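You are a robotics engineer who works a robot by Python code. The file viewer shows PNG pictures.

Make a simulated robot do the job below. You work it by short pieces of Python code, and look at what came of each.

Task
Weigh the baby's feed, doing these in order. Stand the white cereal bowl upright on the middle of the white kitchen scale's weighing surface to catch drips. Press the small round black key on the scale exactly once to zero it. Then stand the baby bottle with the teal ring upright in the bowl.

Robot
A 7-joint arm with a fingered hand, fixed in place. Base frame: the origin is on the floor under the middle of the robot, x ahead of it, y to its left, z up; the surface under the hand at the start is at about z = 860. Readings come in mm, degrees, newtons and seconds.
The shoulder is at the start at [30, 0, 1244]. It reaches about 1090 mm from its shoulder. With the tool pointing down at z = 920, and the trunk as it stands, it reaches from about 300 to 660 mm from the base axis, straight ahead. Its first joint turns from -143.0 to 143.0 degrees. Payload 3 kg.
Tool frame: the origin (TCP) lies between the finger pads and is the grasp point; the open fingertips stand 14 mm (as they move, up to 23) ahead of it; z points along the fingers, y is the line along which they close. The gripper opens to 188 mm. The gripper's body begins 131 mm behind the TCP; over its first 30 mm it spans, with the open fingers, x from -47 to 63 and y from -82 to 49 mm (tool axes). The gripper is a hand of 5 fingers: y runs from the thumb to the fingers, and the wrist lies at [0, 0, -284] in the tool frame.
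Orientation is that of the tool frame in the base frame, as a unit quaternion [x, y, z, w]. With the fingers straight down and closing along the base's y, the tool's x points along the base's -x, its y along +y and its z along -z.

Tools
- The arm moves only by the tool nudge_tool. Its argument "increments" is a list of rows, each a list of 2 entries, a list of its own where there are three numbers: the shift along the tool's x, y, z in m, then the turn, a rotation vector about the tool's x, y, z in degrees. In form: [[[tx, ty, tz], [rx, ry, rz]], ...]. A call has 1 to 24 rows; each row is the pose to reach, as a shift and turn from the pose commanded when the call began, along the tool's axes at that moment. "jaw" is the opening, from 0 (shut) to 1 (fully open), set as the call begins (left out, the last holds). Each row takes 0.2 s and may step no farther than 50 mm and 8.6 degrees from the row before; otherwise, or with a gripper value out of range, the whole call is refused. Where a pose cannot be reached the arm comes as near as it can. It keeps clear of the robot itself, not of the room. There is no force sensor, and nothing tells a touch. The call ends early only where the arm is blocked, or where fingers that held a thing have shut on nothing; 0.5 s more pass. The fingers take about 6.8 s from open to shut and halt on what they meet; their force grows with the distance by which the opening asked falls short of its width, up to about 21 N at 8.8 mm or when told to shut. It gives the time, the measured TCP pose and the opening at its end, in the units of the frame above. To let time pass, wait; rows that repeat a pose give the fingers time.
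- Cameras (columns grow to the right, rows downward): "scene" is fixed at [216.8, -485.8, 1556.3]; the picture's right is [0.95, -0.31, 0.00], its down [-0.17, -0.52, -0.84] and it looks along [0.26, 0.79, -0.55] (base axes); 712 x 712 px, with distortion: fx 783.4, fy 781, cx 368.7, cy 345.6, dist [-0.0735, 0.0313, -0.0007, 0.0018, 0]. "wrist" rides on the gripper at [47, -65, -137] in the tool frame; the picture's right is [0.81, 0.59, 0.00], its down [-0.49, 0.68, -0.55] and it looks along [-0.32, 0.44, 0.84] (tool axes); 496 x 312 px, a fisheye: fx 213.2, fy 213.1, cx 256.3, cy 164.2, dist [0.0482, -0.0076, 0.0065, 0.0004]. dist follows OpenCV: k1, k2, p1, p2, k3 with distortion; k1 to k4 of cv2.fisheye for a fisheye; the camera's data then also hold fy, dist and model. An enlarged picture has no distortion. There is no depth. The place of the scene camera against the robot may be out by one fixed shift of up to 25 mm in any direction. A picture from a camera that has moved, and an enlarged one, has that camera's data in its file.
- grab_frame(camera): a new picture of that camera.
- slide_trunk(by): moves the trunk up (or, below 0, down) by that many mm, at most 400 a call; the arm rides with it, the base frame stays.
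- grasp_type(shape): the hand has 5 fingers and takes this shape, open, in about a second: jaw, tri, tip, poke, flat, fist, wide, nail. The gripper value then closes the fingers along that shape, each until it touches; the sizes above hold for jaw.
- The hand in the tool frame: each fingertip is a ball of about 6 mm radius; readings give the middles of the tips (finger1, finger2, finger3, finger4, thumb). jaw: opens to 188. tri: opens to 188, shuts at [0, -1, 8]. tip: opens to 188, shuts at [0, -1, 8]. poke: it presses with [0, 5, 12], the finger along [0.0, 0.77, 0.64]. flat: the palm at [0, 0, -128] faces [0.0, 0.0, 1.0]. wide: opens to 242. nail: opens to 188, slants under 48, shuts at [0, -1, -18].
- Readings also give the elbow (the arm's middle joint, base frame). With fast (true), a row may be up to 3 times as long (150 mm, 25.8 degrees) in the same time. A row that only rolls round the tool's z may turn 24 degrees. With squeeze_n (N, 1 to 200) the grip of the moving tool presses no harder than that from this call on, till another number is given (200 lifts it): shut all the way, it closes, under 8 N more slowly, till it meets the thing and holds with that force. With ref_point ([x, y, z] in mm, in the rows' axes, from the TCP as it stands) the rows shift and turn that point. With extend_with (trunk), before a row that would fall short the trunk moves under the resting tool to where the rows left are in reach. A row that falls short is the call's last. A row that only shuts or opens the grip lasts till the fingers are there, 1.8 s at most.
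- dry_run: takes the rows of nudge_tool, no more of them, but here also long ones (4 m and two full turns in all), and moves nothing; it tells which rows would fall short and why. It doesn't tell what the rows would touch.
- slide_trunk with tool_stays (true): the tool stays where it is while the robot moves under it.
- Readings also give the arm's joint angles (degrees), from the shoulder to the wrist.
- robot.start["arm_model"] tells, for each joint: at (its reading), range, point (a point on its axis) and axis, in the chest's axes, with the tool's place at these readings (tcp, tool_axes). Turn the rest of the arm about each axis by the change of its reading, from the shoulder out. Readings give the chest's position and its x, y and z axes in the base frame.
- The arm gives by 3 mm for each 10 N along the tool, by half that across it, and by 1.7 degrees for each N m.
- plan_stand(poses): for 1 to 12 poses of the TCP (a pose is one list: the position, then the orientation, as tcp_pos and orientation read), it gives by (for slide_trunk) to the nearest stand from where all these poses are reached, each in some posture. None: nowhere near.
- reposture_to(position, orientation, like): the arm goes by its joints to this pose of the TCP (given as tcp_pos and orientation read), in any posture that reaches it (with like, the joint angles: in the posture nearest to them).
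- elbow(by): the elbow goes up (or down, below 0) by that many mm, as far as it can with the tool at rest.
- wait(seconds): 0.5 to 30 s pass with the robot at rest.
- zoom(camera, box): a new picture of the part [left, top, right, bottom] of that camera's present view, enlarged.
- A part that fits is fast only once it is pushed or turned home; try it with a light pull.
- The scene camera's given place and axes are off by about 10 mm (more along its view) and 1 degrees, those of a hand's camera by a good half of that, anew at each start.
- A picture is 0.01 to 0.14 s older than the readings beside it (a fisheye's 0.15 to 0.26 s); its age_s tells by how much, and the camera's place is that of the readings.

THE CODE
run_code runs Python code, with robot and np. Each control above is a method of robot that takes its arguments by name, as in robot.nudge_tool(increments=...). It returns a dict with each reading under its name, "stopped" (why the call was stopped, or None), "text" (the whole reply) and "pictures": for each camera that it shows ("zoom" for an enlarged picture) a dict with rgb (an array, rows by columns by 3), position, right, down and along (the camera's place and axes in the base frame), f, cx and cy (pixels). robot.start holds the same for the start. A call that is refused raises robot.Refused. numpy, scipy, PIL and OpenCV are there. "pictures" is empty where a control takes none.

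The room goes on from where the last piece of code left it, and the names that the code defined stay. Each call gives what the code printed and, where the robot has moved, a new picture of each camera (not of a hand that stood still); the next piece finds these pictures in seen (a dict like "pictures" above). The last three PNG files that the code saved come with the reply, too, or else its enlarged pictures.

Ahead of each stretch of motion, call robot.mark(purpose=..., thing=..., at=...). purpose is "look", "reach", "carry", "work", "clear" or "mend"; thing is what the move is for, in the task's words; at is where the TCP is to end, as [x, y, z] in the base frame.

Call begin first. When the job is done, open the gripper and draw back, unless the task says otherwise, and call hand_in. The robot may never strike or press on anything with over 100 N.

Request:
begin()

```text
The code runs in /workdir/runs/start0.
t: 0.0
tcp_pos: [170.7, 441.4, 1217.5]
orientation: [0.0, 1.0, 0.0, 0.0]
opening: 187.8
shape: jaw
fingertips: [[94.4, -30.7, 7.5], [58.6, 80.9, 8.1], [-59.2, 81.0, 8.0], [-94.2, -31.1, 8.1], [0.1, -99.9, 8.4]]
joint angles: [-67.3, 10.3, -4.8, 20.9, 9.0, 21.8, -21.5]
elbow: [109.5, 284.3, 1649.9]
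trunk travel left (down, up): [-352.0, 138.0]
chest position: [-0.5, 0.6, 1328.8]
chest axes: [[1.0, 0.0004, 0.0], [-0.0004, 1.0, 0.0], [0.0, 0.0, 1.0]]
at 0 s; pictures: scene, wrist
```

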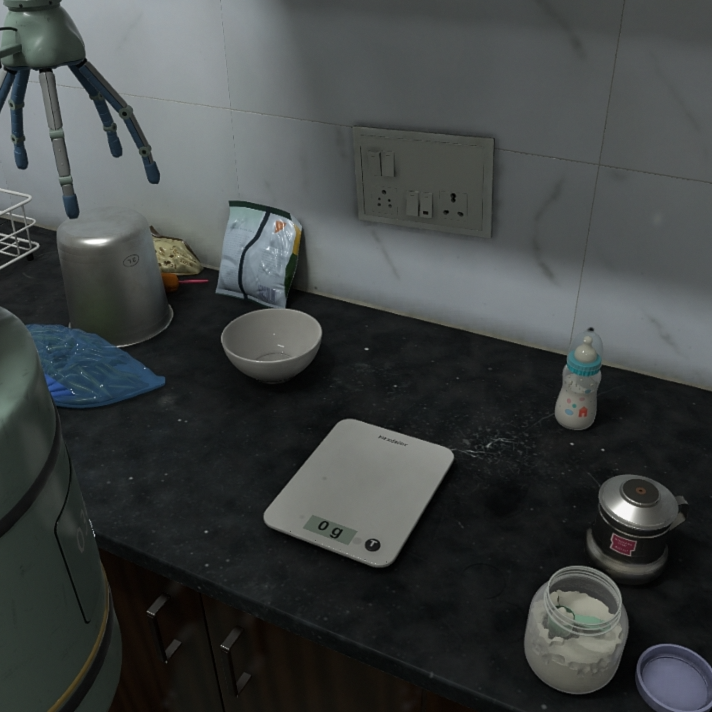

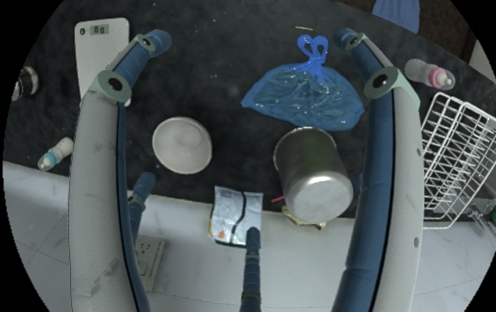

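```python
import cv2, pprint
from PIL import Image
s=robot.start
for k,v in s.items():
    if k!='pictures': print(k,v)
for c,p in s['pictures'].items():
    print(c,{k:v for k,v in p.items() if k!='rgb'})
Z={}
for name,box in dict(bowl=[200,275,340,415],scale=[250,390,470,610],bottle=[515,315,645,445]).items():
    r=robot.zoom(camera='scene',box=box)
    Z[name]=r['pictures']['zoom']
    print(name,{k:v for k,v in Z[name].items() if k!='rgb'},Z[name]['rgb'].shape)
```

```text
stopped None
text t: 0.0
tcp_pos: [170.7, 441.4, 1217.5]
orientation: [0.0, 1.0, 0.0, 0.0]
opening: 187.8
shape: jaw
fingertips: [[94.4, -30.7, 7.5], [58.6, 80.9, 8.1], [-59.2, 81.0, 8.0], [-94.2, -31.1, 8.1], [0.1, -99.9, 8.4]]
joint angles: [-67.3, 10.3, -4.8, 20.9, 9.0, 21.8, -21.5]
elbow: [109.5, 284.3, 1649.9]
trunk travel left (down, up): [-352.0, 138.0]
chest position: [-0.5, 0.6, 1328.8]
chest axes: [[1.0, 0.0004, 0.0], [-0.0004, 1.0, 0.0], [0.0, 0.0, 1.0]]
t 0.0
tcp_pos [170.7, 441.4, 1217.5]
orientation [0.0, 1.0, 0.0, 0.0]
opening 187.8
shape jaw
fingertips [[94.4, -30.7, 7.5], [58.6, 80.9, 8.1], [-59.2, 81.0, 8.0], [-94.2, -31.1, 8.1], [0.1, -99.9, 8.4]]
joint angles [-67.3, 10.3, -4.8, 20.9, 9.0, 21.8, -21.5]
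elbow [109.5, 284.3, 1649.9]
trunk travel left (down, up) [-352.0, 138.0]
chest position [-0.5, 0.6, 1328.8]
chest axes [[1.0, 0.0004, 0.0], [-0.0004, 1.0, 0.0], [0.0, 0.0, 1.0]]
arm_model {'at': [-67.32, 10.3, -4.78, 20.89, 9.0, 21.82, -21.54], 'range': [[-141.0, 141.0], [-24.0, 37.0], [-36.0, 36.0], [-17.0, 37.0], [-164.0, 164.0], [-39.0, 39.0], [-172.0, 172.0]], 'point': [[30.0, 0.0, -85.0], [42.4, 29.7, 116.4], [61.7, 89.0, 220.2], [108.0, 281.8, 321.7], [128.2, 333.1, 296.5], [170.6, 440.6, 172.9], [170.6, 440.6, 112.9]], 'axis': [[0.0, 0.0, -1.0], [-2.7681, 1.1565, 0.0], [0.6616, 1.5834, -1.0272], [-3.7711, 1.2061, -0.5696], [0.3334, 0.8462, -0.4156], [-2.7912, 1.0996, -0.0004], [0.0, -0.0002, -1.0]], 'slides': [False, False, False, False, False, False, False], 'tcp': [170.6, 440.6, -110.9], 'tool_axes': [[-1.0, -0.0006, 0.0], [-0.0006, 1.0, -0.0002], [0.0, -0.0002, -1.0]]}
scene {'position': array([ 216.8, -485.8, 1556.3]), 'right': array([ 0.9494, -0.3141,  0.    ]), 'down': array([-0.1724, -0.521 , -0.8359]), 'along': array([ 0.2626,  0.7936, -0.5488]), 'f': 783.4, 'cx': 368.7, 'cy': 345.6, 'fy': 781.0, 'dist': array([-0.0735,  0.0313, -0.0007,  0.0018,  0.    ]), 'model': 'radial', 'age_s': 0.096}
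wrist {'position': array([ 123. ,  375.6, 1353.2]), 'right': array([-8.096e-01,  5.869e-01, -2.000e-04]), 'down': array([0.4919, 0.6786, 0.5456]), 'along': array([ 0.3203,  0.4416, -0.8381]), 'f': 213.2, 'cx': 256.3, 'cy': 164.2, 'fy': 213.1, 'dist': array([ 0.0482, -0.0076,  0.0065,  0.0004]), 'model': 'fisheye', 'age_s': 0.211}
bowl {'position': array([ 216.8, -485.8, 1556.3]), 'right': array([ 0.9494, -0.3141,  0.    ]), 'down': array([-0.1724, -0.521 , -0.8359]), 'along': array([ 0.2626,  0.7936, -0.5488]), 'f': 3952.8, 'cx': 856.1, 'cy': 358.7, 'age_s': 0.096} (712, 712, 3)
scale {'position': array([ 216.8, -485.8, 1556.3]), 'right': array([ 0.9494, -0.3141,  0.    ]), 'down': array([-0.1724, -0.521 , -0.8359]), 'along': array([ 0.2626,  0.7936, -0.5488]), 'f': 2493.7, 'cx': 384.8, 'cy': -141.8, 'age_s': 0.096} (712, 712, 3)
bottle {'position': array([ 216.8, -485.8, 1556.3]), 'right': array([ 0.9494, -0.3141,  0.    ]), 'down': array([-0.1724, -0.521 , -0.8359]), 'along': array([ 0.2626,  0.7936, -0.5488]), 'f': 4226.1, 'cx': -790.6, 'cy': 167.6, 'age_s': 0.096} (712, 712, 3)
at 0 s; pictures: 002_zoom.png, 003_zoom.png, 004_zoom.png
```

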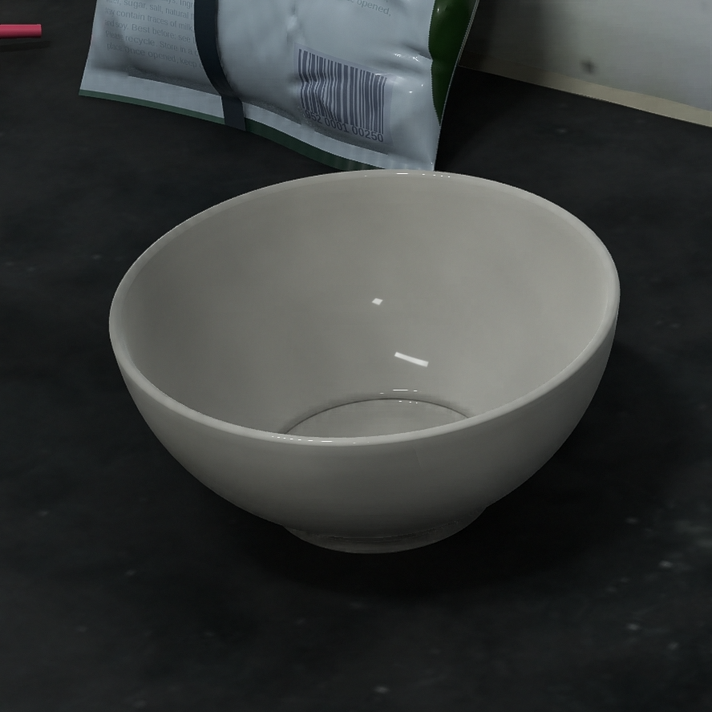

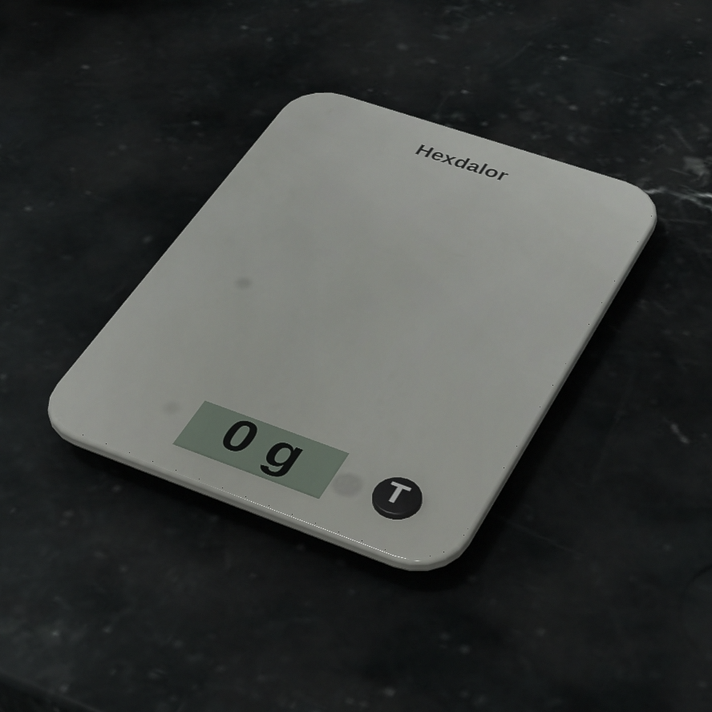

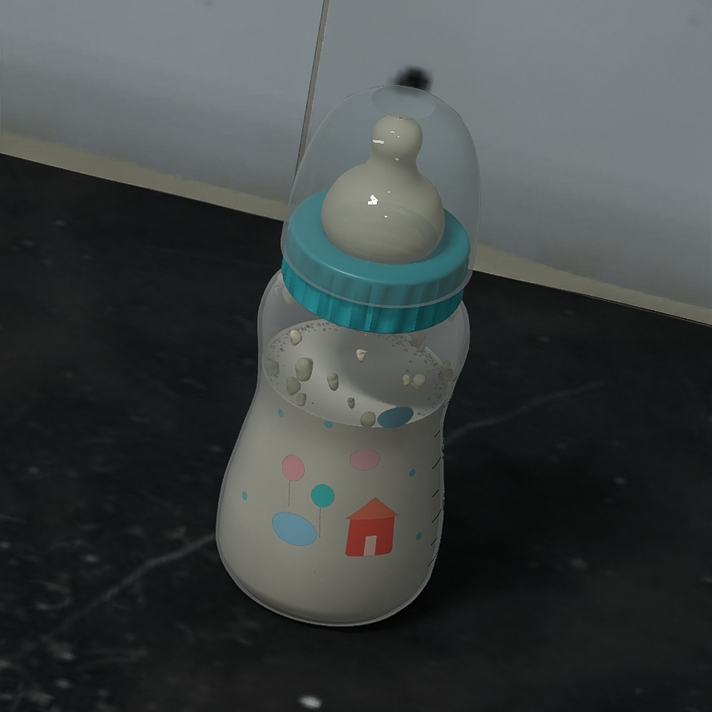

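```python
from scipy.spatial.transform import Rotation as R
from scipy.optimize import least_squares
np.set_printoptions(precision=3,suppress=True)
def ray(p,uv):
    uv=np.atleast_2d(np.array(uv,float))
    K=np.array([[p['f'],0,p['cx']],[0,p.get('fy',p['f']),p['cy']],[0,0,1]])
    m=p.get('model')
    if m=='fisheye': n=cv2.fisheye.undistortPoints(uv[:,None,:],K,np.array(p['dist'],float))[:,0]
    elif m=='radial': n=cv2.undistortPoints(uv[:,None,:],K,np.array(p['dist'],float))[:,0]
    else: n=(uv-K[:2,2])/np.array([K[0,0],K[1,1]])
    d=n[:,:1]*p['right']+n[:,1:]*p['down']+p['along']
    return d/np.linalg.norm(d,axis=1,keepdims=True)
def onz(p,uv,z):
    d=ray(p,uv);o=np.array(p['position'])
    return o+d*((z-o[2])/d[:,2:])
def proj(p,X):
    X=np.atleast_2d(np.array(X,float))-p['position']
    c=X@np.array([p['right'],p['down'],p['along']]).T
    K=np.array([[p['f'],0,p['cx']],[0,p.get('fy',p['f']),p['cy']],[0,0,1]])
    m=p.get('model')
    if m=='fisheye': return cv2.fisheye.projectPoints(c[:,None,:],np.zeros(3),np.zeros(3),K,np.array(p['dist'],float))[0][:,0]
    return cv2.projectPoints(c,np.zeros(3),np.zeros(3),K,np.array(p['dist'],float) if m else np.zeros(5))[0][:,0]
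def tri(obs):
    A=np.zeros((3,3));b=np.zeros(3);L=[]
    for p,uv in obs:
        d=ray(p,uv)[0];M=np.eye(3)-np.outer(d,d);A+=M;b+=M@p['position'];L.append((M,p['position']))
    X=np.linalg.solve(A,b)
    return X,[round(float(np.linalg.norm(M@(X-o))),1) for M,o in L]
W={}
for name,box in dict(bowl=[140,103,224,187],scale=[55,10,155,110],bottle=[15,112,99,196]).items():
    r=robot.zoom(camera='wrist',box=box)
    W[name]=r['pictures']['zoom']
    print(name,{k:v for k,v in W[name].items() if k!='rgb'},W[name]['rgb'].shape)
print(onz(Z['scale'],[[315,83],[668,195],[447,582],[33,423],[398,495]],880))
print(onz(Z['bowl'],[[365,300]],925),onz(Z['bottle'],[[330,555]],860))
```

```text
bowl {'position': array([ 123. ,  375.6, 1353.2]), 'right': array([-0.81 ,  0.587, -0.   ]), 'down': array([0.492, 0.679, 0.546]), 'along': array([ 0.32 ,  0.442, -0.838]), 'f': 1076.9, 'cx': 660.4, 'cy': 358.3, 'age_s': 0.211} (496, 496, 3)
scale {'position': array([ 123. ,  375.6, 1353.2]), 'right': array([-0.81 ,  0.587, -0.   ]), 'down': array([0.492, 0.679, 0.546]), 'along': array([ 0.32 ,  0.442, -0.838]), 'f': 442.6, 'cx': 725.4, 'cy': 587.3, 'age_s': 0.211} (496, 496, 3)
bottle {'position': array([ 123. ,  375.6, 1353.2]), 'right': array([-0.81 ,  0.587, -0.   ]), 'down': array([0.492, 0.679, 0.546]), 'along': array([ 0.32 ,  0.442, -0.838]), 'f': 490.0, 'cx': 926.6, 'cy': 288.2, 'age_s': 0.211} (496, 496, 3)
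[[455.705 332.738 880.   ]
 [571.596 216.936 880.   ]
 [418.677  56.443 880.   ]
 [298.91  173.812 880.   ]
 [415.186  98.791 880.   ]]
[[390.054 503.262 925.   ]] [[771.836 251.835 860.   ]]
at 0 s; pictures: 005_zoom.png, 006_zoom.png, 007_zoom.png
```

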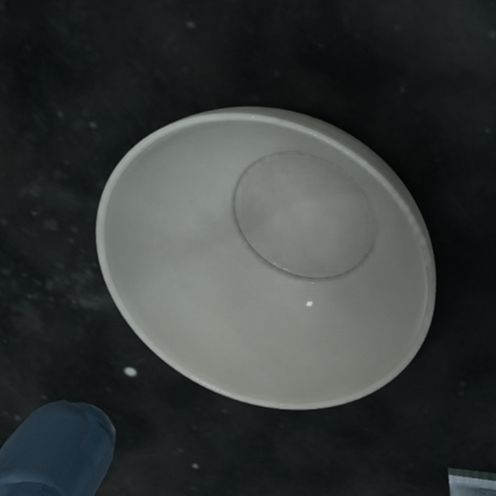

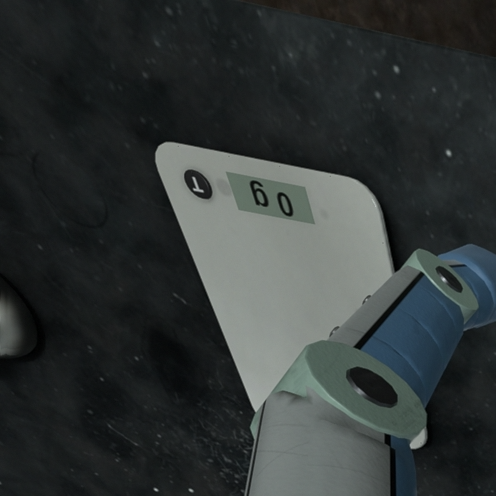

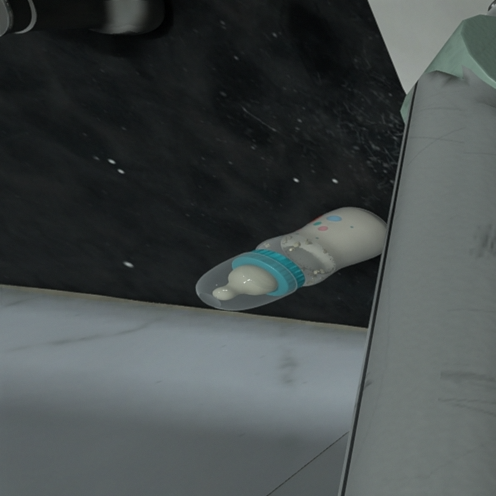

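```python
print('key',tri([(Z['scale'],[398,496]),(W['scale'],[197,184])]))
for a,b in [([206,401],[315,225]),([349,453],[238,211]),([320,499],[226,172]),([173,444],[304,187])]:
    print('lcd',tri([(Z['scale'],a),(W['scale'],b)]))
print('teat',tri([(Z['bottle'],[397,137]),(W['bottle'],[222,293])]))
print('bowl',tri([(Z['bowl'],[365,305]),(W['bowl'],[268,258])]))
Z['hand']=robot.zoom(camera='scene',box=[0,30,200,230])['pictures']['zoom']
Rm=R.from_quat(s['orientation']).as_matrix()
tips=np.array(s['fingertips'])@Rm.T+s['tcp_pos']
print(tips,proj(Z['hand'],tips))
im=Z['hand']['rgb'].copy()
for u in proj(Z['hand'],tips): cv2.circle(im,tuple(int(x) for x in u),4,(255,0,0),1)
Image.fromarray(im).save('a.png')
im=cv2.resize(s['pictures']['wrist']['rgb'],None,fx=3,fy=3,interpolation=cv2.INTER_CUBIC)
for u in proj(s['pictures']['wrist'],tips): cv2.circle(im,tuple(int(x*3+1) for x in u),4,(255,0,0),1)
Image.fromarray(im).save('b.png')
```

```text
key (array([407.634,  78.895, 901.883]), [1.0, 1.0])
lcd (array([357.776, 144.133, 901.393]), [0.3, 0.3])
lcd (array([398.697, 104.171, 901.178]), [0.1, 0.1])
lcd (array([382.705,  87.826, 900.177]), [0.5, 0.5])
lcd (array([341.627, 127.659, 901.578]), [0.5, 0.5])
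teat (array([ 738.661,  214.079, 1015.139]), [5.5, 5.5])
bowl (array([379.219, 449.599, 956.414]), [1.7, 1.7])
[[  76.3  410.7 1210. ]
 [ 112.1  522.3 1209.4]
 [ 229.9  522.4 1209.5]
 [ 264.9  410.3 1209.4]
 [ 170.6  341.5 1209.1]] [[ 10.435 633.627]
 [138.007 505.326]
 [473.542 469.246]
 [601.868 566.555]
 [320.001 682.398]]
at 0 s; pictures: a.png, b.png
```

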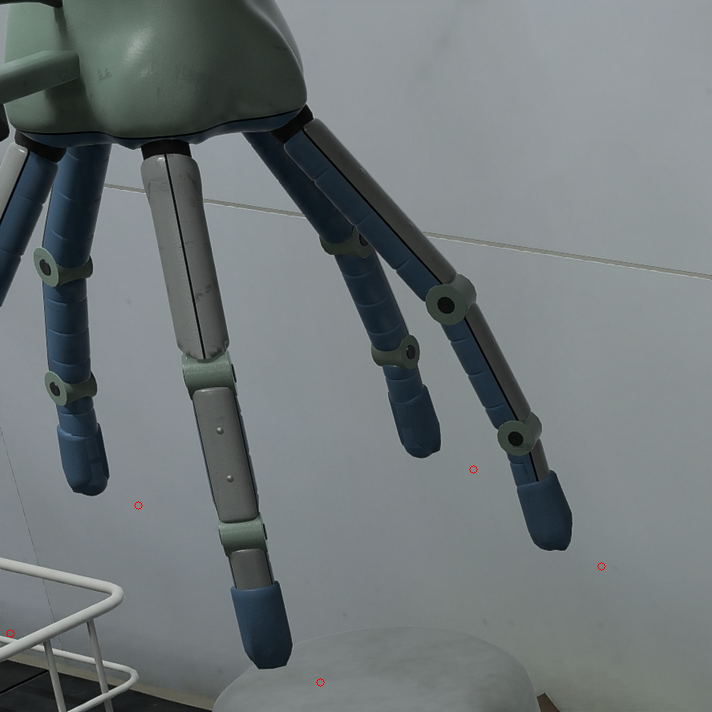

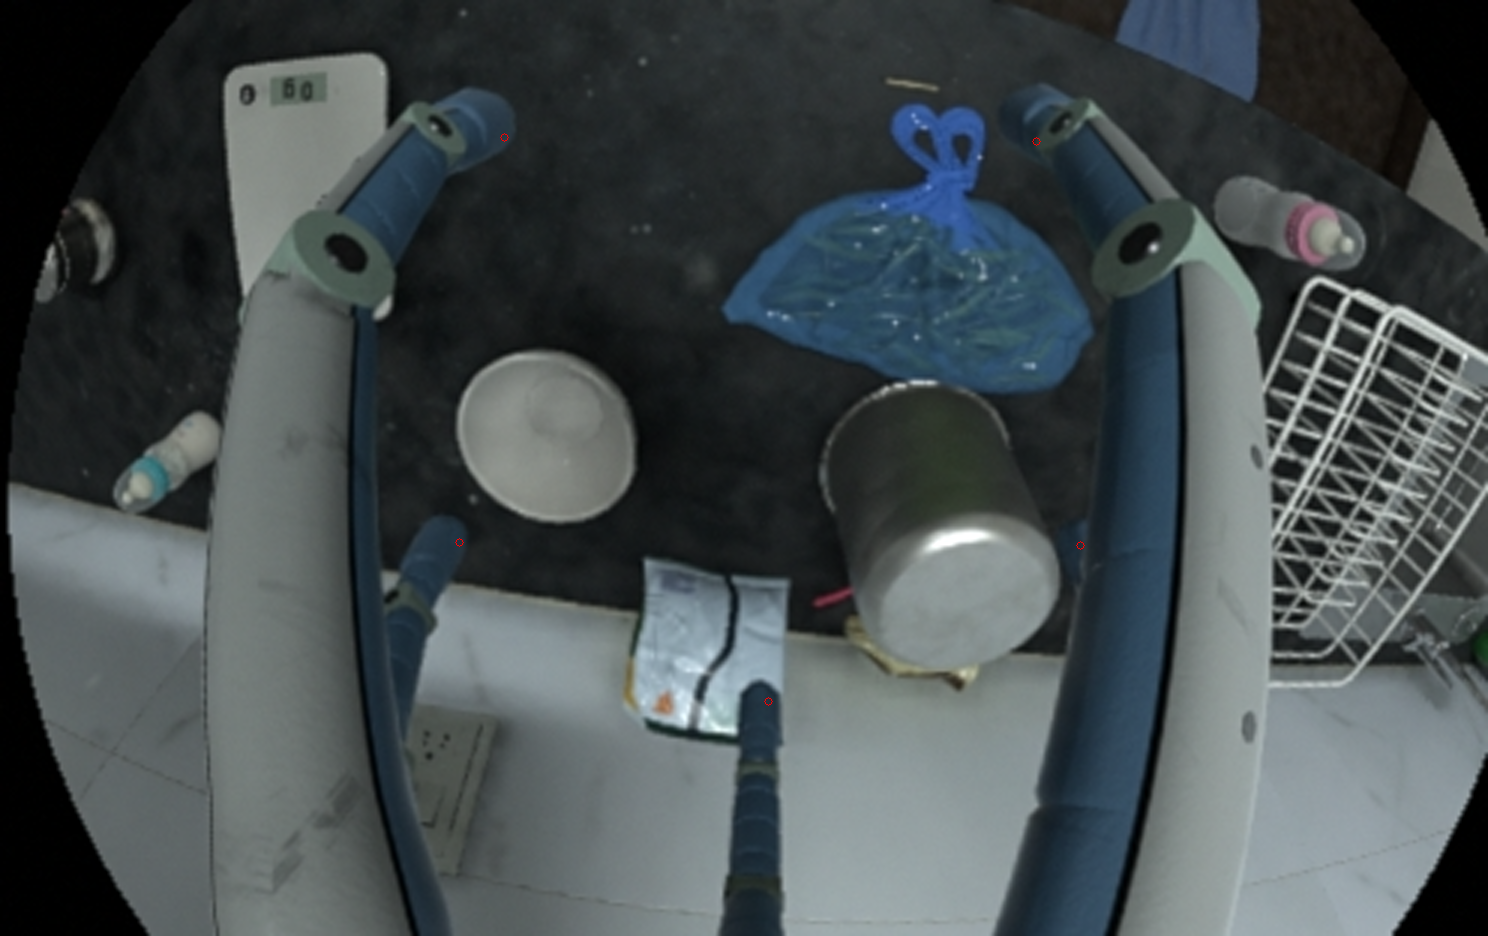

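```python
S0=s['pictures']['scene'];W0=s['pictures']['wrist']
wl=onz(S0,[[300,291],[500,343],[711,391]],865);print('wall',wl,wl[:,0]+wl[:,1])
wl=onz(W0,[[5,162],[65,177],[130,191],[205,204],[340,219]],865);print('wall w',wl,wl[:,0]+wl[:,1])
e=onz(S0,[[100,536],[480,695]],865);print('edge',e,e[:,0]+e[:,1])
def onwall(p,uv,c=1100):
    d=ray(p,uv);o=p['position'];t=(c-o[0]-o[1])/(d[:,0]+d[:,1]);return o+d*t[:,None]
print(onwall(S0,[[270,0],[290,25],[500,0],[711,0],[0,0]]))
print(onwall(S0,[[270,0],[500,0],[711,0],[0,0]],1100-450))
print('pot top',tri([(S0,[103,226]),(W0,[321,200])]))
print('packet',tri([(S0,[229,201]),(W0,[262,248])]),tri([(S0,[215,293]),(W0,[263,193])]),tri([(S0,[285,308]),(W0,[215,186])]))
a=robot.grab_frame(camera='scene')['pictures']['scene']['rgb']
a=(255*(a/255.)**0.6).astype(np.uint8)
Image.fromarray(cv2.resize(a,None,fx=1.7,fy=1.7,interpolation=cv2.INTER_CUBIC)).save('a.png')
z=robot.zoom(camera='scene',box=[580,465,700,585])['pictures']['zoom']
Image.fromarray(z['rgb']).save('b.png')
```

```text
wall [[486.51  723.431 865.   ]
 [751.673 454.396 865.   ]
 [993.412 235.561 865.   ]] [1209.941 1206.069 1228.973]
wall w [[1244.268  -59.574  865.   ]
 [ 930.456  254.375  865.   ]
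 [ 717.252  470.465  865.   ]
 [ 532.28   659.67   865.   ]
 [ 205.237  995.498  865.   ]] [1184.694 1184.831 1187.717 1191.95  1200.736]
edge [[ 115.598  222.43   865.   ]
 [ 455.623 -104.927  865.   ]] [338.028 350.696]
[[ 449.135  650.865 1371.438]
 [ 470.766  629.234 1340.654]
 [ 681.728  418.272 1395.004]
 [ 849.574  250.426 1414.954]
 [  63.318 1036.682 1339.112]]
[[ 372.765  277.235 1432.203]
 [ 528.903  121.097 1448.023]
 [ 641.577    8.423 1461.415]
 [ 113.768  536.232 1410.503]]
pot top (array([ 177.441,  657.791, 1069.383]), [3.4, 3.4])
packet (array([ 378.745,  751.936, 1041.211]), [1.2, 1.2]) (array([334.544, 700.796, 901.744]), [2.0, 2.0]) (array([431.666, 605.565, 903.103]), [2.7, 2.7])
at 0 s; pictures: a.png, b.png
```

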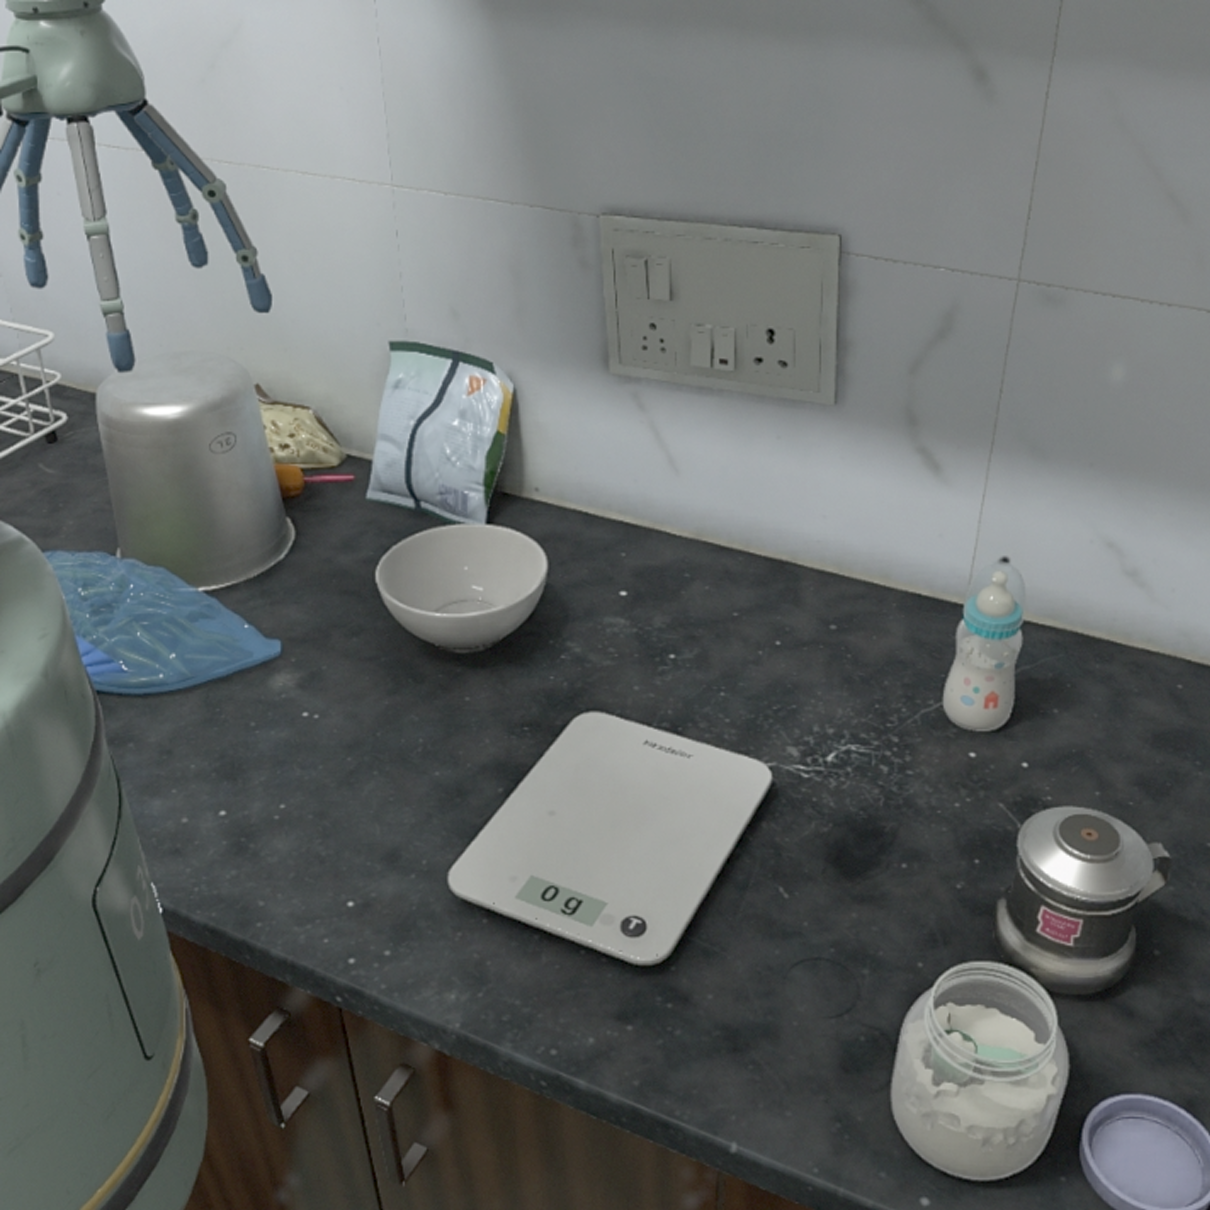

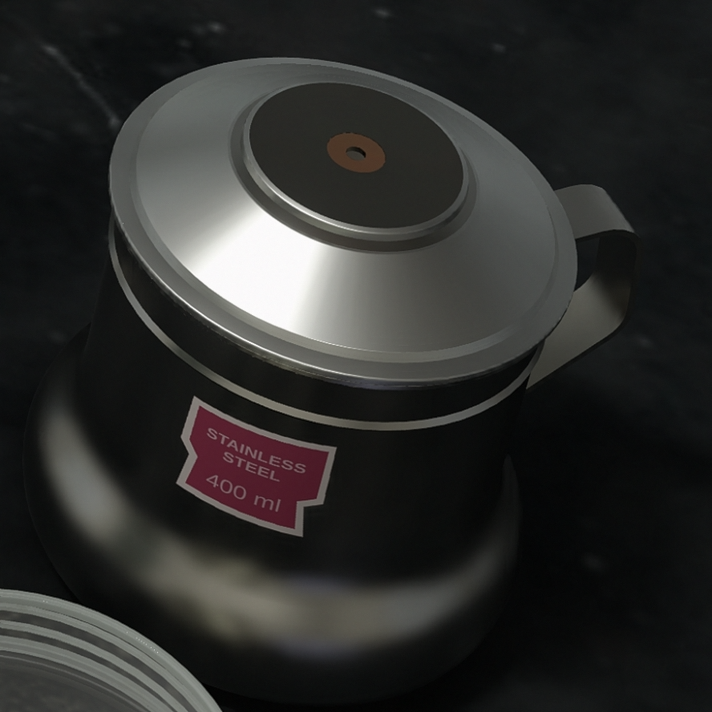

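```python
am=s['arm_model']
q0=np.array(am['at']);PT=np.array(am['point']);AX=np.array(am['axis']);RG=np.array(am['range'])
def fk(q,cz=1328.8):
    Rr=np.eye(3);t=np.zeros(3);pts=[]
    for i in range(7):
        pts.append(Rr@PT[i]+t)
        Ri=R.from_rotvec(AX[i]*np.radians(q[i]-q0[i])).as_matrix()
        t=t+Rr@(PT[i]-Ri@PT[i]);Rr=Rr@Ri
    off=np.array([-.5,.6,cz])
    return Rr@np.array(am['tcp'])+t+off,Rr@np.array(am['tool_axes']).T,np.array(pts)+off
def ik(p,Rt,cz=1328.8,qi=None):
    qi=q0 if qi is None else np.array(qi)
    def f(q):
        a,b,_=fk(q,cz);return np.r_[a-p,300*R.from_matrix(b@Rt.T).as_rotvec(),0.02*(q-qi)*np.linalg.norm(AX,axis=1)]
    r=least_squares(f,np.clip(qi,RG[:,0]+.1,RG[:,1]-.1),bounds=(RG[:,0],RG[:,1]));return r.x,np.linalg.norm(r.fun[:6]),fk(r.x,cz)[2]
Rdown=R.from_quat([0,1,0,0]).as_matrix()
def ori(yaw,tilt=0,az=0):
    # yaw about base z from the start orientation; then fingers lean toward azimuth az by tilt
    a=np.radians(az)
    return (R.from_rotvec(np.radians(tilt)*np.array([np.sin(a),-np.cos(a),0]))*R.from_euler('z',yaw,degrees=True)).as_matrix()@Rdown
for uv in [[10,310],[35,345],[60,420],[100,550],[121,640]]:
    d=ray(S0,uv)[0];o=S0['position'];t=-(o[:2]@d[:2])/(d[:2]@d[:2]);X=o+t*d;print('body',np.hypot(*X[:2]),X[2])
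for dz in [0,-100,-200,-300]:
    print('trunk',dz)
    for nm,p,Rt in [('bowlhi',[380,455,1030],ori(0)),('bowl',[380,455,930],ori(0)),('scale',[430,180,950],ori(0)),('key',[408,80,890],ori(0)),('bot20',[745,215,960],ori(0,20,16)),('bot30',[745,215,960],ori(0,30,16)),('put',[430,180,990],ori(0,25,23))]:
        q,e,pts=ik(np.array(p),Rt,1328.8+dz);print(nm,q.round(0),round(e,1),'elbow',pts[3].round(0),'wrist',pts[5].round(0))
for tl in [0,10,15,20,25,30]:
    r=robot.plan_stand(poses=[[745,215,960]+list(R.from_matrix(ori(0,tl,16)).as_quat())]);print(tl,r['text'])
```

```text
body 128.25646218039955 1287.2789509418012
body 137.81695204627965 1257.073782499517
body 140.53721901097418 1188.780320951859
body 142.7892703222407 1045.2503105150008
body 138.29837852803024 921.0222661650225
trunk 0
bowlhi [-50.  27.  -1.   3.   0.  29. -38.] 0.2 elbow [ 249.  285. 1387.] wrist [ 380.  455. 1314.]
bowl [-50.  31.  -1.   1.  -0.  27. -38.] 23.0 elbow [ 235.  267. 1312.] wrist [ 362.  431. 1221.]
scale [-27.  23.   4.  19.  -4.  12. -66.] 0.0 elbow [ 361.  149. 1447.] wrist [ 430.  180. 1234.]
key [-18.  26.   7.  20.  -7.   8. -78.] 0.0 elbow [ 380.   74. 1398.] wrist [ 408.   80. 1174.]
bot20 [-15.  31.  -1.   1.  -0.  19. -73.] 80.2 elbow [ 355.   99. 1321.] wrist [ 556.  159. 1236.]
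bot30 [-15.  31.  -1.   1.  -1.  16. -73.] 55.0 elbow [ 350.   98. 1308.] wrist [ 547.  157. 1214.]
put [-20.  22. -12.  27.  -3.  -7. -43.] 0.0 elbow [ 329.  197. 1464.] wrist [ 320.  133. 1247.]
trunk -100
bowlhi [-50.  21.  -2.   8.   1.  29. -38.] 0.0 elbow [ 250.  286. 1392.] wrist [ 380.  455. 1314.]
bowl [-50.  27.  -1.   3.   0.  29. -38.] 0.2 elbow [ 249.  285. 1287.] wrist [ 380.  455. 1214.]
scale [-28.  17.   5.  22.  -9.  13. -63.] 0.0 elbow [ 349.  139. 1441.] wrist [ 430.  180. 1234.]
key [-19.  20.   8.  24. -20.   8. -67.] 0.0 elbow [ 379.   68. 1398.] wrist [ 408.   80. 1174.]
bot20 [-15.  27.  -1.   1.  -0.  23. -73.] 55.6 elbow [ 371.  104. 1273.] wrist [ 582.  167. 1224.]
bot30 [-15.  28.  -1.   1.  -0.  20. -73.] 25.8 elbow [ 368.  103. 1262.] wrist [ 578.  166. 1204.]
put [-25.  16.  -6.  31. -11.  -5. -42.] 0.0 elbow [ 315.  185. 1468.] wrist [ 320.  133. 1247.]
trunk -200
bowlhi [-50.  17.  -1.   7.   2.  33. -38.] 0.0 elbow [ 243.  277. 1344.] wrist [ 380.  455. 1314.]
bowl [-50.  21.  -2.   8.   1.  29. -38.] 0.0 elbow [ 250.  286. 1292.] wrist [ 380.  455. 1214.]
scale [-27.  12.   4.  23.  -9.  17. -62.] 0.0 elbow [ 318.  121. 1421.] wrist [ 430.  180. 1234.]
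key [-17.  14.   7.  26. -20.  11. -66.] 0.0 elbow [ 352.   55. 1392.] wrist [ 408.   80. 1174.]
bot20 [-15.  24.  -1.   1.   0.  26. -73.] 45.0 elbow [ 378.  106. 1229.] wrist [ 595.  171. 1218.]
bot30 [-15.  25.  -1.   1.   0.  24. -73.] 12.3 elbow [ 377.  106. 1220.] wrist [ 593.  171. 1203.]
put [-27.   9.  -1.  32. -17.   0. -44.] 0.0 elbow [ 272.  138. 1468.] wrist [ 320.  133. 1247.]
trunk -300
bowlhi [-50.  16.  -1.   3.   1.  39. -38.] 7.9 elbow [ 238.  271. 1266.] wrist [ 374.  447. 1312.]
bowl [-50.  17.  -1.   7.   2.  33. -38.] 0.0 elbow [ 243.  277. 1244.] wrist [ 380.  455. 1214.]
scale [-27.   8.   4.  22.  -8.  22. -63.] 0.0 elbow [ 275.  101. 1380.] wrist [ 430.  180. 1234.]
key [-16.   9.   7.  27. -17.  16. -68.] 0.0 elbow [ 301.   37. 1369.] wrist [ 408.   80. 1174.]
bot20 [-15.  21.  -1.   1.   1.  29. -73.] 47.6 elbow [ 376.  105. 1184.] wrist [ 591.  170. 1211.]
bot30 [-15.  21.  -1.   1.   0.  27. -73.] 13.2 elbow [ 377.  106. 1178.] wrist [ 592.  171. 1201.]
put [-28.   3.   3.  30. -18.   9. -50.] 0.0 elbow [ 208.   74. 1435.] wrist [ 320.  133. 1247.]
0 by: None
10 by: None
15 by: None
20 by: 0.0
25 by: 0.0
30 by: 0.0
at 0 s; pictures: scene, wrist
```

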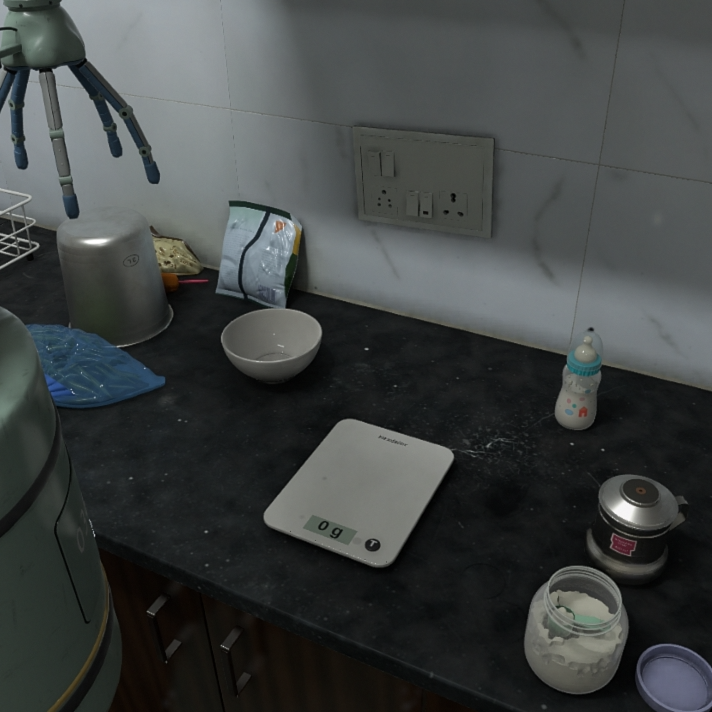

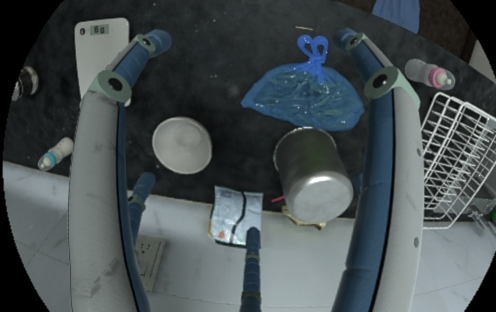

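```python
from scipy.spatial.transform import Slerp
from scipy.special import comb
st=dict(s);LOG=[]
def cur(): return np.array(st['tcp_pos']),R.from_quat(st['orientation']).as_matrix()
def rows_for(pts,Rt=None,step=32,dang=6,n=None,rspan=(0,1),hold=0):
    p0,R0=cur();Rt=R0 if Rt is None else Rt
    C=np.array([p0]+[np.array(p,float) for p in pts]);m=len(C)-1
    u=np.linspace(0,1,400);B=sum(comb(m,i)*((1-u)**(m-i)*u**i)[:,None]*C[i] for i in range(m+1))
    L=np.r_[0,np.cumsum(np.linalg.norm(np.diff(B,axis=0),axis=1))]
    rv=R.from_matrix(R0.T@Rt).as_rotvec(degrees=True)
    if n is None: n=int(min(24,max(2,np.ceil(1.3*L[-1]/step),np.ceil(1.3*np.linalg.norm(rv)/dang/(rspan[1]-rspan[0])))))
    t=np.arange(1,n+1)/n;e=0.4*t+0.6*(3*t*t-2*t**3)
    P=np.stack([np.interp(e*L[-1],L,B[:,k]) for k in range(3)],1)
    er=np.clip((e-rspan[0])/(rspan[1]-rspan[0]),0,1)
    rows=[[list(map(float,R0.T@(p-p0)/1000)),list(map(float,rv*a))] for p,a in zip(P,er)]
    return rows+[rows[-1]]*hold,P
def show(r):
    global st
    st=r;LOG.append(r)
    print({k:r[k] for k in r if k not in('text','pictures','chest axes')})
def go(pts,Rt=None,kw={},**k):
    rows,P=rows_for(pts,Rt,**k)
    r=robot.nudge_tool(increments=rows,**kw);show(r);return r
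def dry(pts,Rt=None,**k):
    rows,P=rows_for(pts,Rt,**k);print(len(rows),robot.dry_run(increments=rows)['text']);return P
path=[[200,400,1090],[260,390,1030],[378,452,1025]]
print(dry(path,Rdown))
dry([[200,400,1090],[378,452,1025],[380,460,925]],Rdown)
```

```text
14 every row is in reach
fingertips at the last pose, as now bent (base frame): [[283.0, 420.0, 1017.0], [319.0, 532.0, 1017.0], [437.0, 532.0, 1017.0], [473.0, 420.0, 1017.0], [378.0, 351.0, 1017.0]]
[[ 173.386  437.804 1206.346]
 [ 177.645  432.822 1190.558]
 [ 183.794  426.892 1171.024]
 [ 192.303  420.576 1148.715]
 [ 203.801  414.621 1124.764]
 [ 218.977  410.018 1100.598]
 [ 238.25   407.95  1078.057]
 [ 261.118  409.37  1059.133]
 [ 285.861  414.32  1045.084]
 [ 310.307  421.817 1035.778]
 [ 332.737  430.484 1030.177]
 [ 352.011  439.057 1027.108]
 [ 367.323  446.506 1025.615]
 [ 378.     452.    1025.   ]]
16 every row is in reach
fingertips at the last pose, as now bent (base frame): [[285.0, 428.0, 917.0], [321.0, 540.0, 917.0], [439.0, 540.0, 917.0], [475.0, 428.0, 917.0], [380.0, 359.0, 917.0]]
at 0 s; pictures: scene, wrist
```

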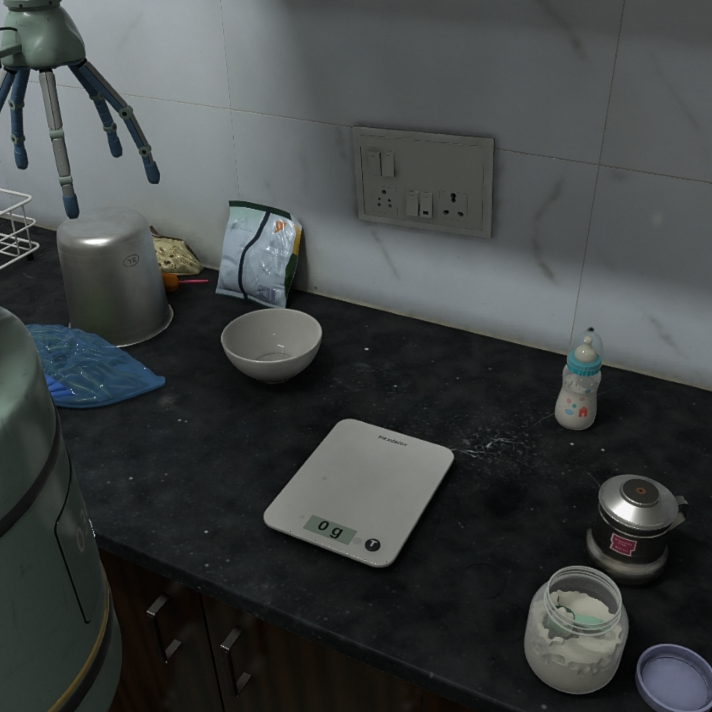

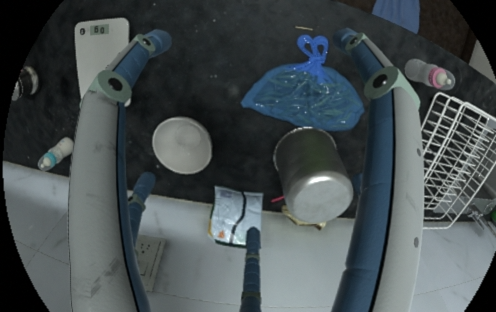

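```python
import time
def tiles(cam,boxes): return [robot.zoom(camera=cam,box=b)['pictures']['zoom'] for b in boxes]
WB=[[x,y,x+104,y+104] for y in (0,104,208) for x in (20,108,196,284,372)]
t0=time.time()
T0=tiles('wrist',WB)
TS=tiles('scene',[[x,y,x+180,y+180] for y in (190,350,510) for x in (50,210,370,530)])
print(time.time()-t0)
robot.mark(purpose='reach',thing='white cereal bowl',at=[378,452,1025])
r1=go(path,Rdown)
Image.fromarray(r1['pictures']['wrist']['rgb']).resize((992,624)).save('a.png')
```

```text
19.41448998451233
{'stopped': None, 't': 3.3, 'tcp_pos': [377.2, 449.7, 1024.4], 'orientation': [0.0, 1.0, -0.001, -0.001], 'opening': 187.8, 'shape': 'jaw', 'fingertips': [[94.4, -30.7, 7.5], [58.6, 80.9, 8.1], [-59.2, 81.0, 8.0], [-94.2, -31.1, 8.1], [0.1, -99.9, 8.4]], 'joint angles': [-52.9, 22.9, 0.4, 13.4, -0.3, 19.2, -37.8], 'elbow': [283.0, 330.7, 1477.2], "joints allow a turn about the tool's z of": [210.0, -130.0], 'trunk travel left (down, up)': [-352.0, 138.0], 'chest position': [-0.7, 0.5, 1328.8]}
Traceback (most recent call last):
  File "code7", line 10, in <module>
    Image.fromarray(r1['pictures']['wrist']['rgb']).resize((992,624)).save('a.png')
                    ~~~~~~~~~~~~~~^^^^^^^^^
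KeyError: 'wrist'
at 3 s; pictures: scene, wrist, 045_zoom.png, 046_zoom.png, 047_zoom.png
```

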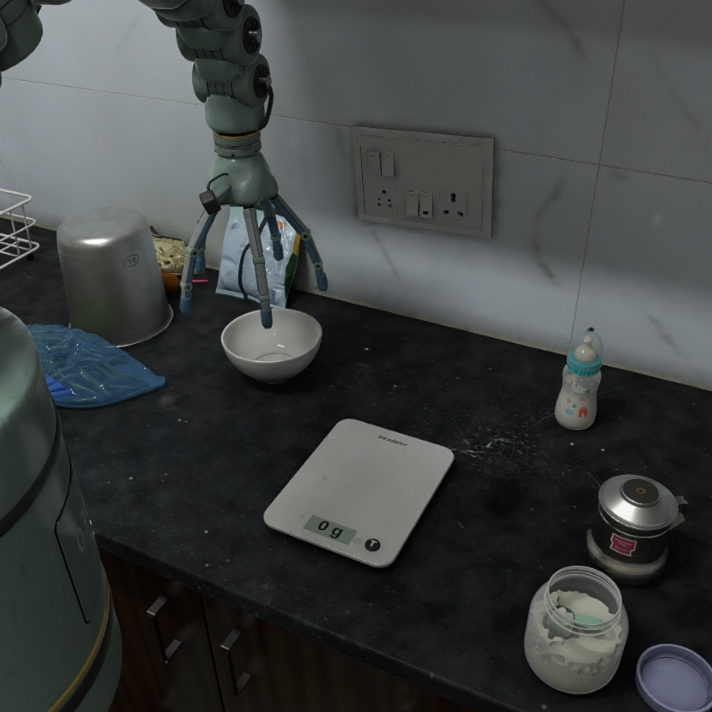

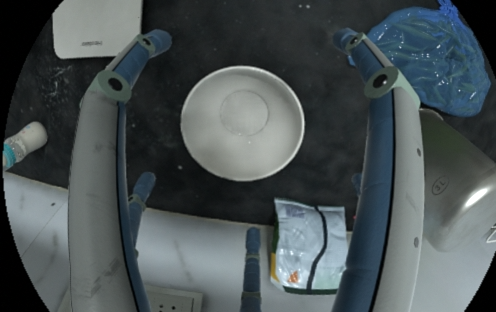

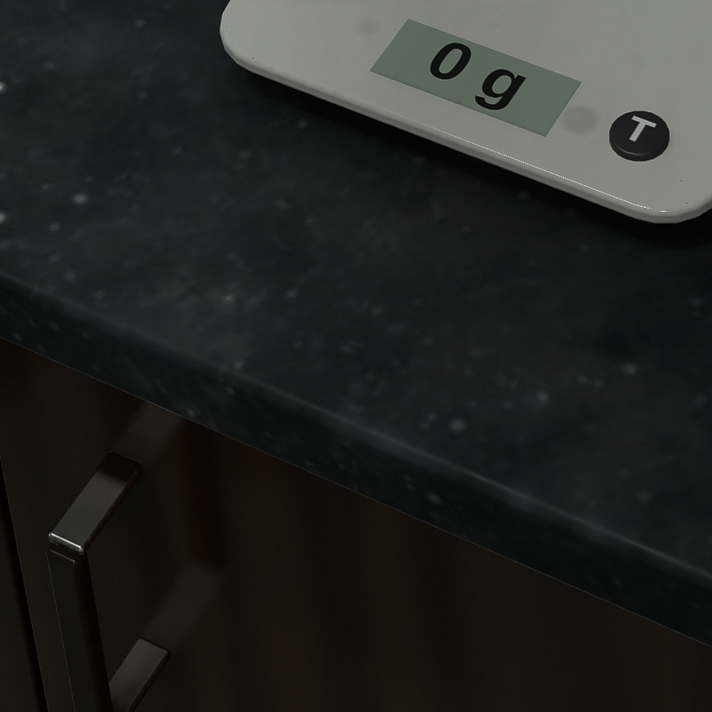

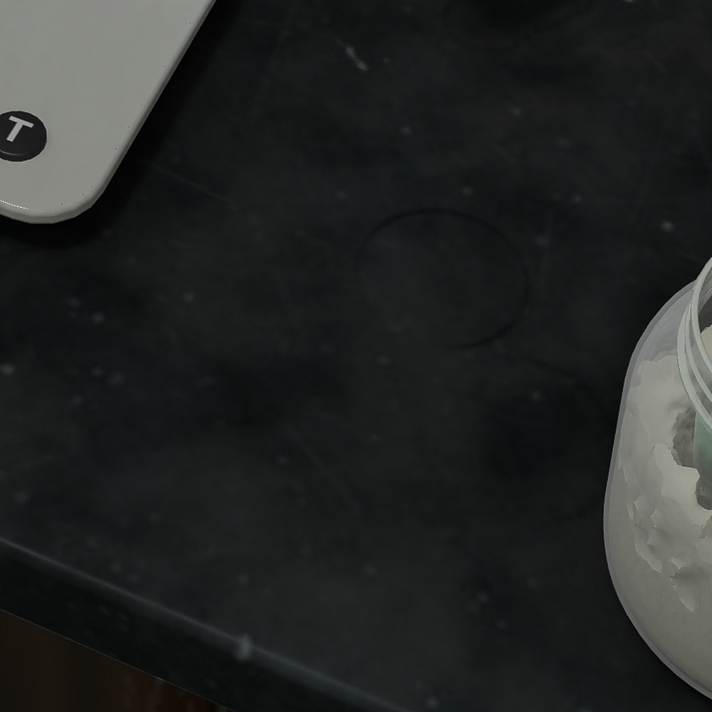

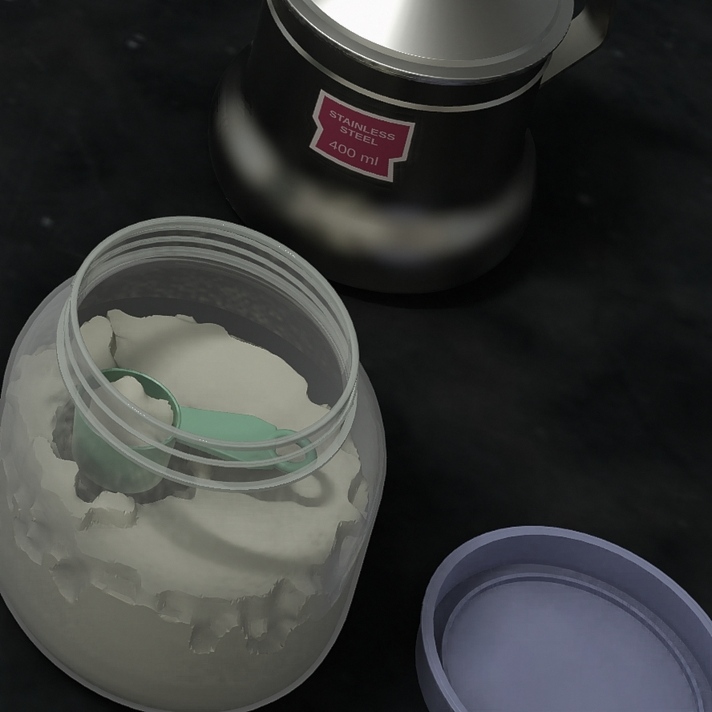

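```python
T1=tiles('wrist',WB)
W['bowl1']=robot.zoom(camera='wrist',box=[170,50,316,196])['pictures']['zoom']
Z['hand1']=robot.zoom(camera='scene',box=[165,160,345,340])['pictures']['zoom']
CAL=dict(s=np.zeros(6),w=np.zeros(6))
def cor(p,kind,c=None):
    c=CAL[kind] if c is None else c
    M=np.array([p['right'],p['down'],p['along']]).T
    q=dict(p);q['position']=p['position']+M@c[:3]
    M2=M@R.from_rotvec(np.radians(c[3:])).as_matrix()
    q['right'],q['down'],q['along']=M2.T
    return q
X0,X1,Y0,Y1=50,900,-150,750
def ortho(T,kind,z,res=1.0):
    xs,ys=np.meshgrid(np.arange(X0,X1,res),np.arange(Y1,Y0,-res))
    P=np.stack([xs,ys,np.full_like(xs,z)],-1)
    out=np.zeros(xs.shape+(3,),np.uint8);best=np.zeros(xs.shape)
    for p in T:
        p=cor(p,kind);c=(P-p['position'])@np.array([p['right'],p['down'],p['along']]).T
        u=c[...,0]/c[...,2]*p['f']+p['cx'];v=c[...,1]/c[...,2]*p['f']+p['cy']
        h,w=p['rgb'].shape[:2]
        m=np.minimum(np.minimum(u,w-1-u),np.minimum(v,h-1-v))*(c[...,2]>0)
        im=cv2.remap(cv2.GaussianBlur(p['rgb'],(0,0),0.8),u.astype(np.float32),v.astype(np.float32),cv2.INTER_LINEAR)
        k=m>best;out[k]=im[k];best[k]=m[k]
    return out
O=[ortho(TS,'s',880),ortho(T0,'w',880),ortho(T1,'w',880)]
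for o,n in zip(O,'abc'): Image.fromarray((255*(o/255.)**0.6).astype(np.uint8)).save(n+'.png')
```

```text
at 3 s; pictures: a.png, b.png, c.png
```

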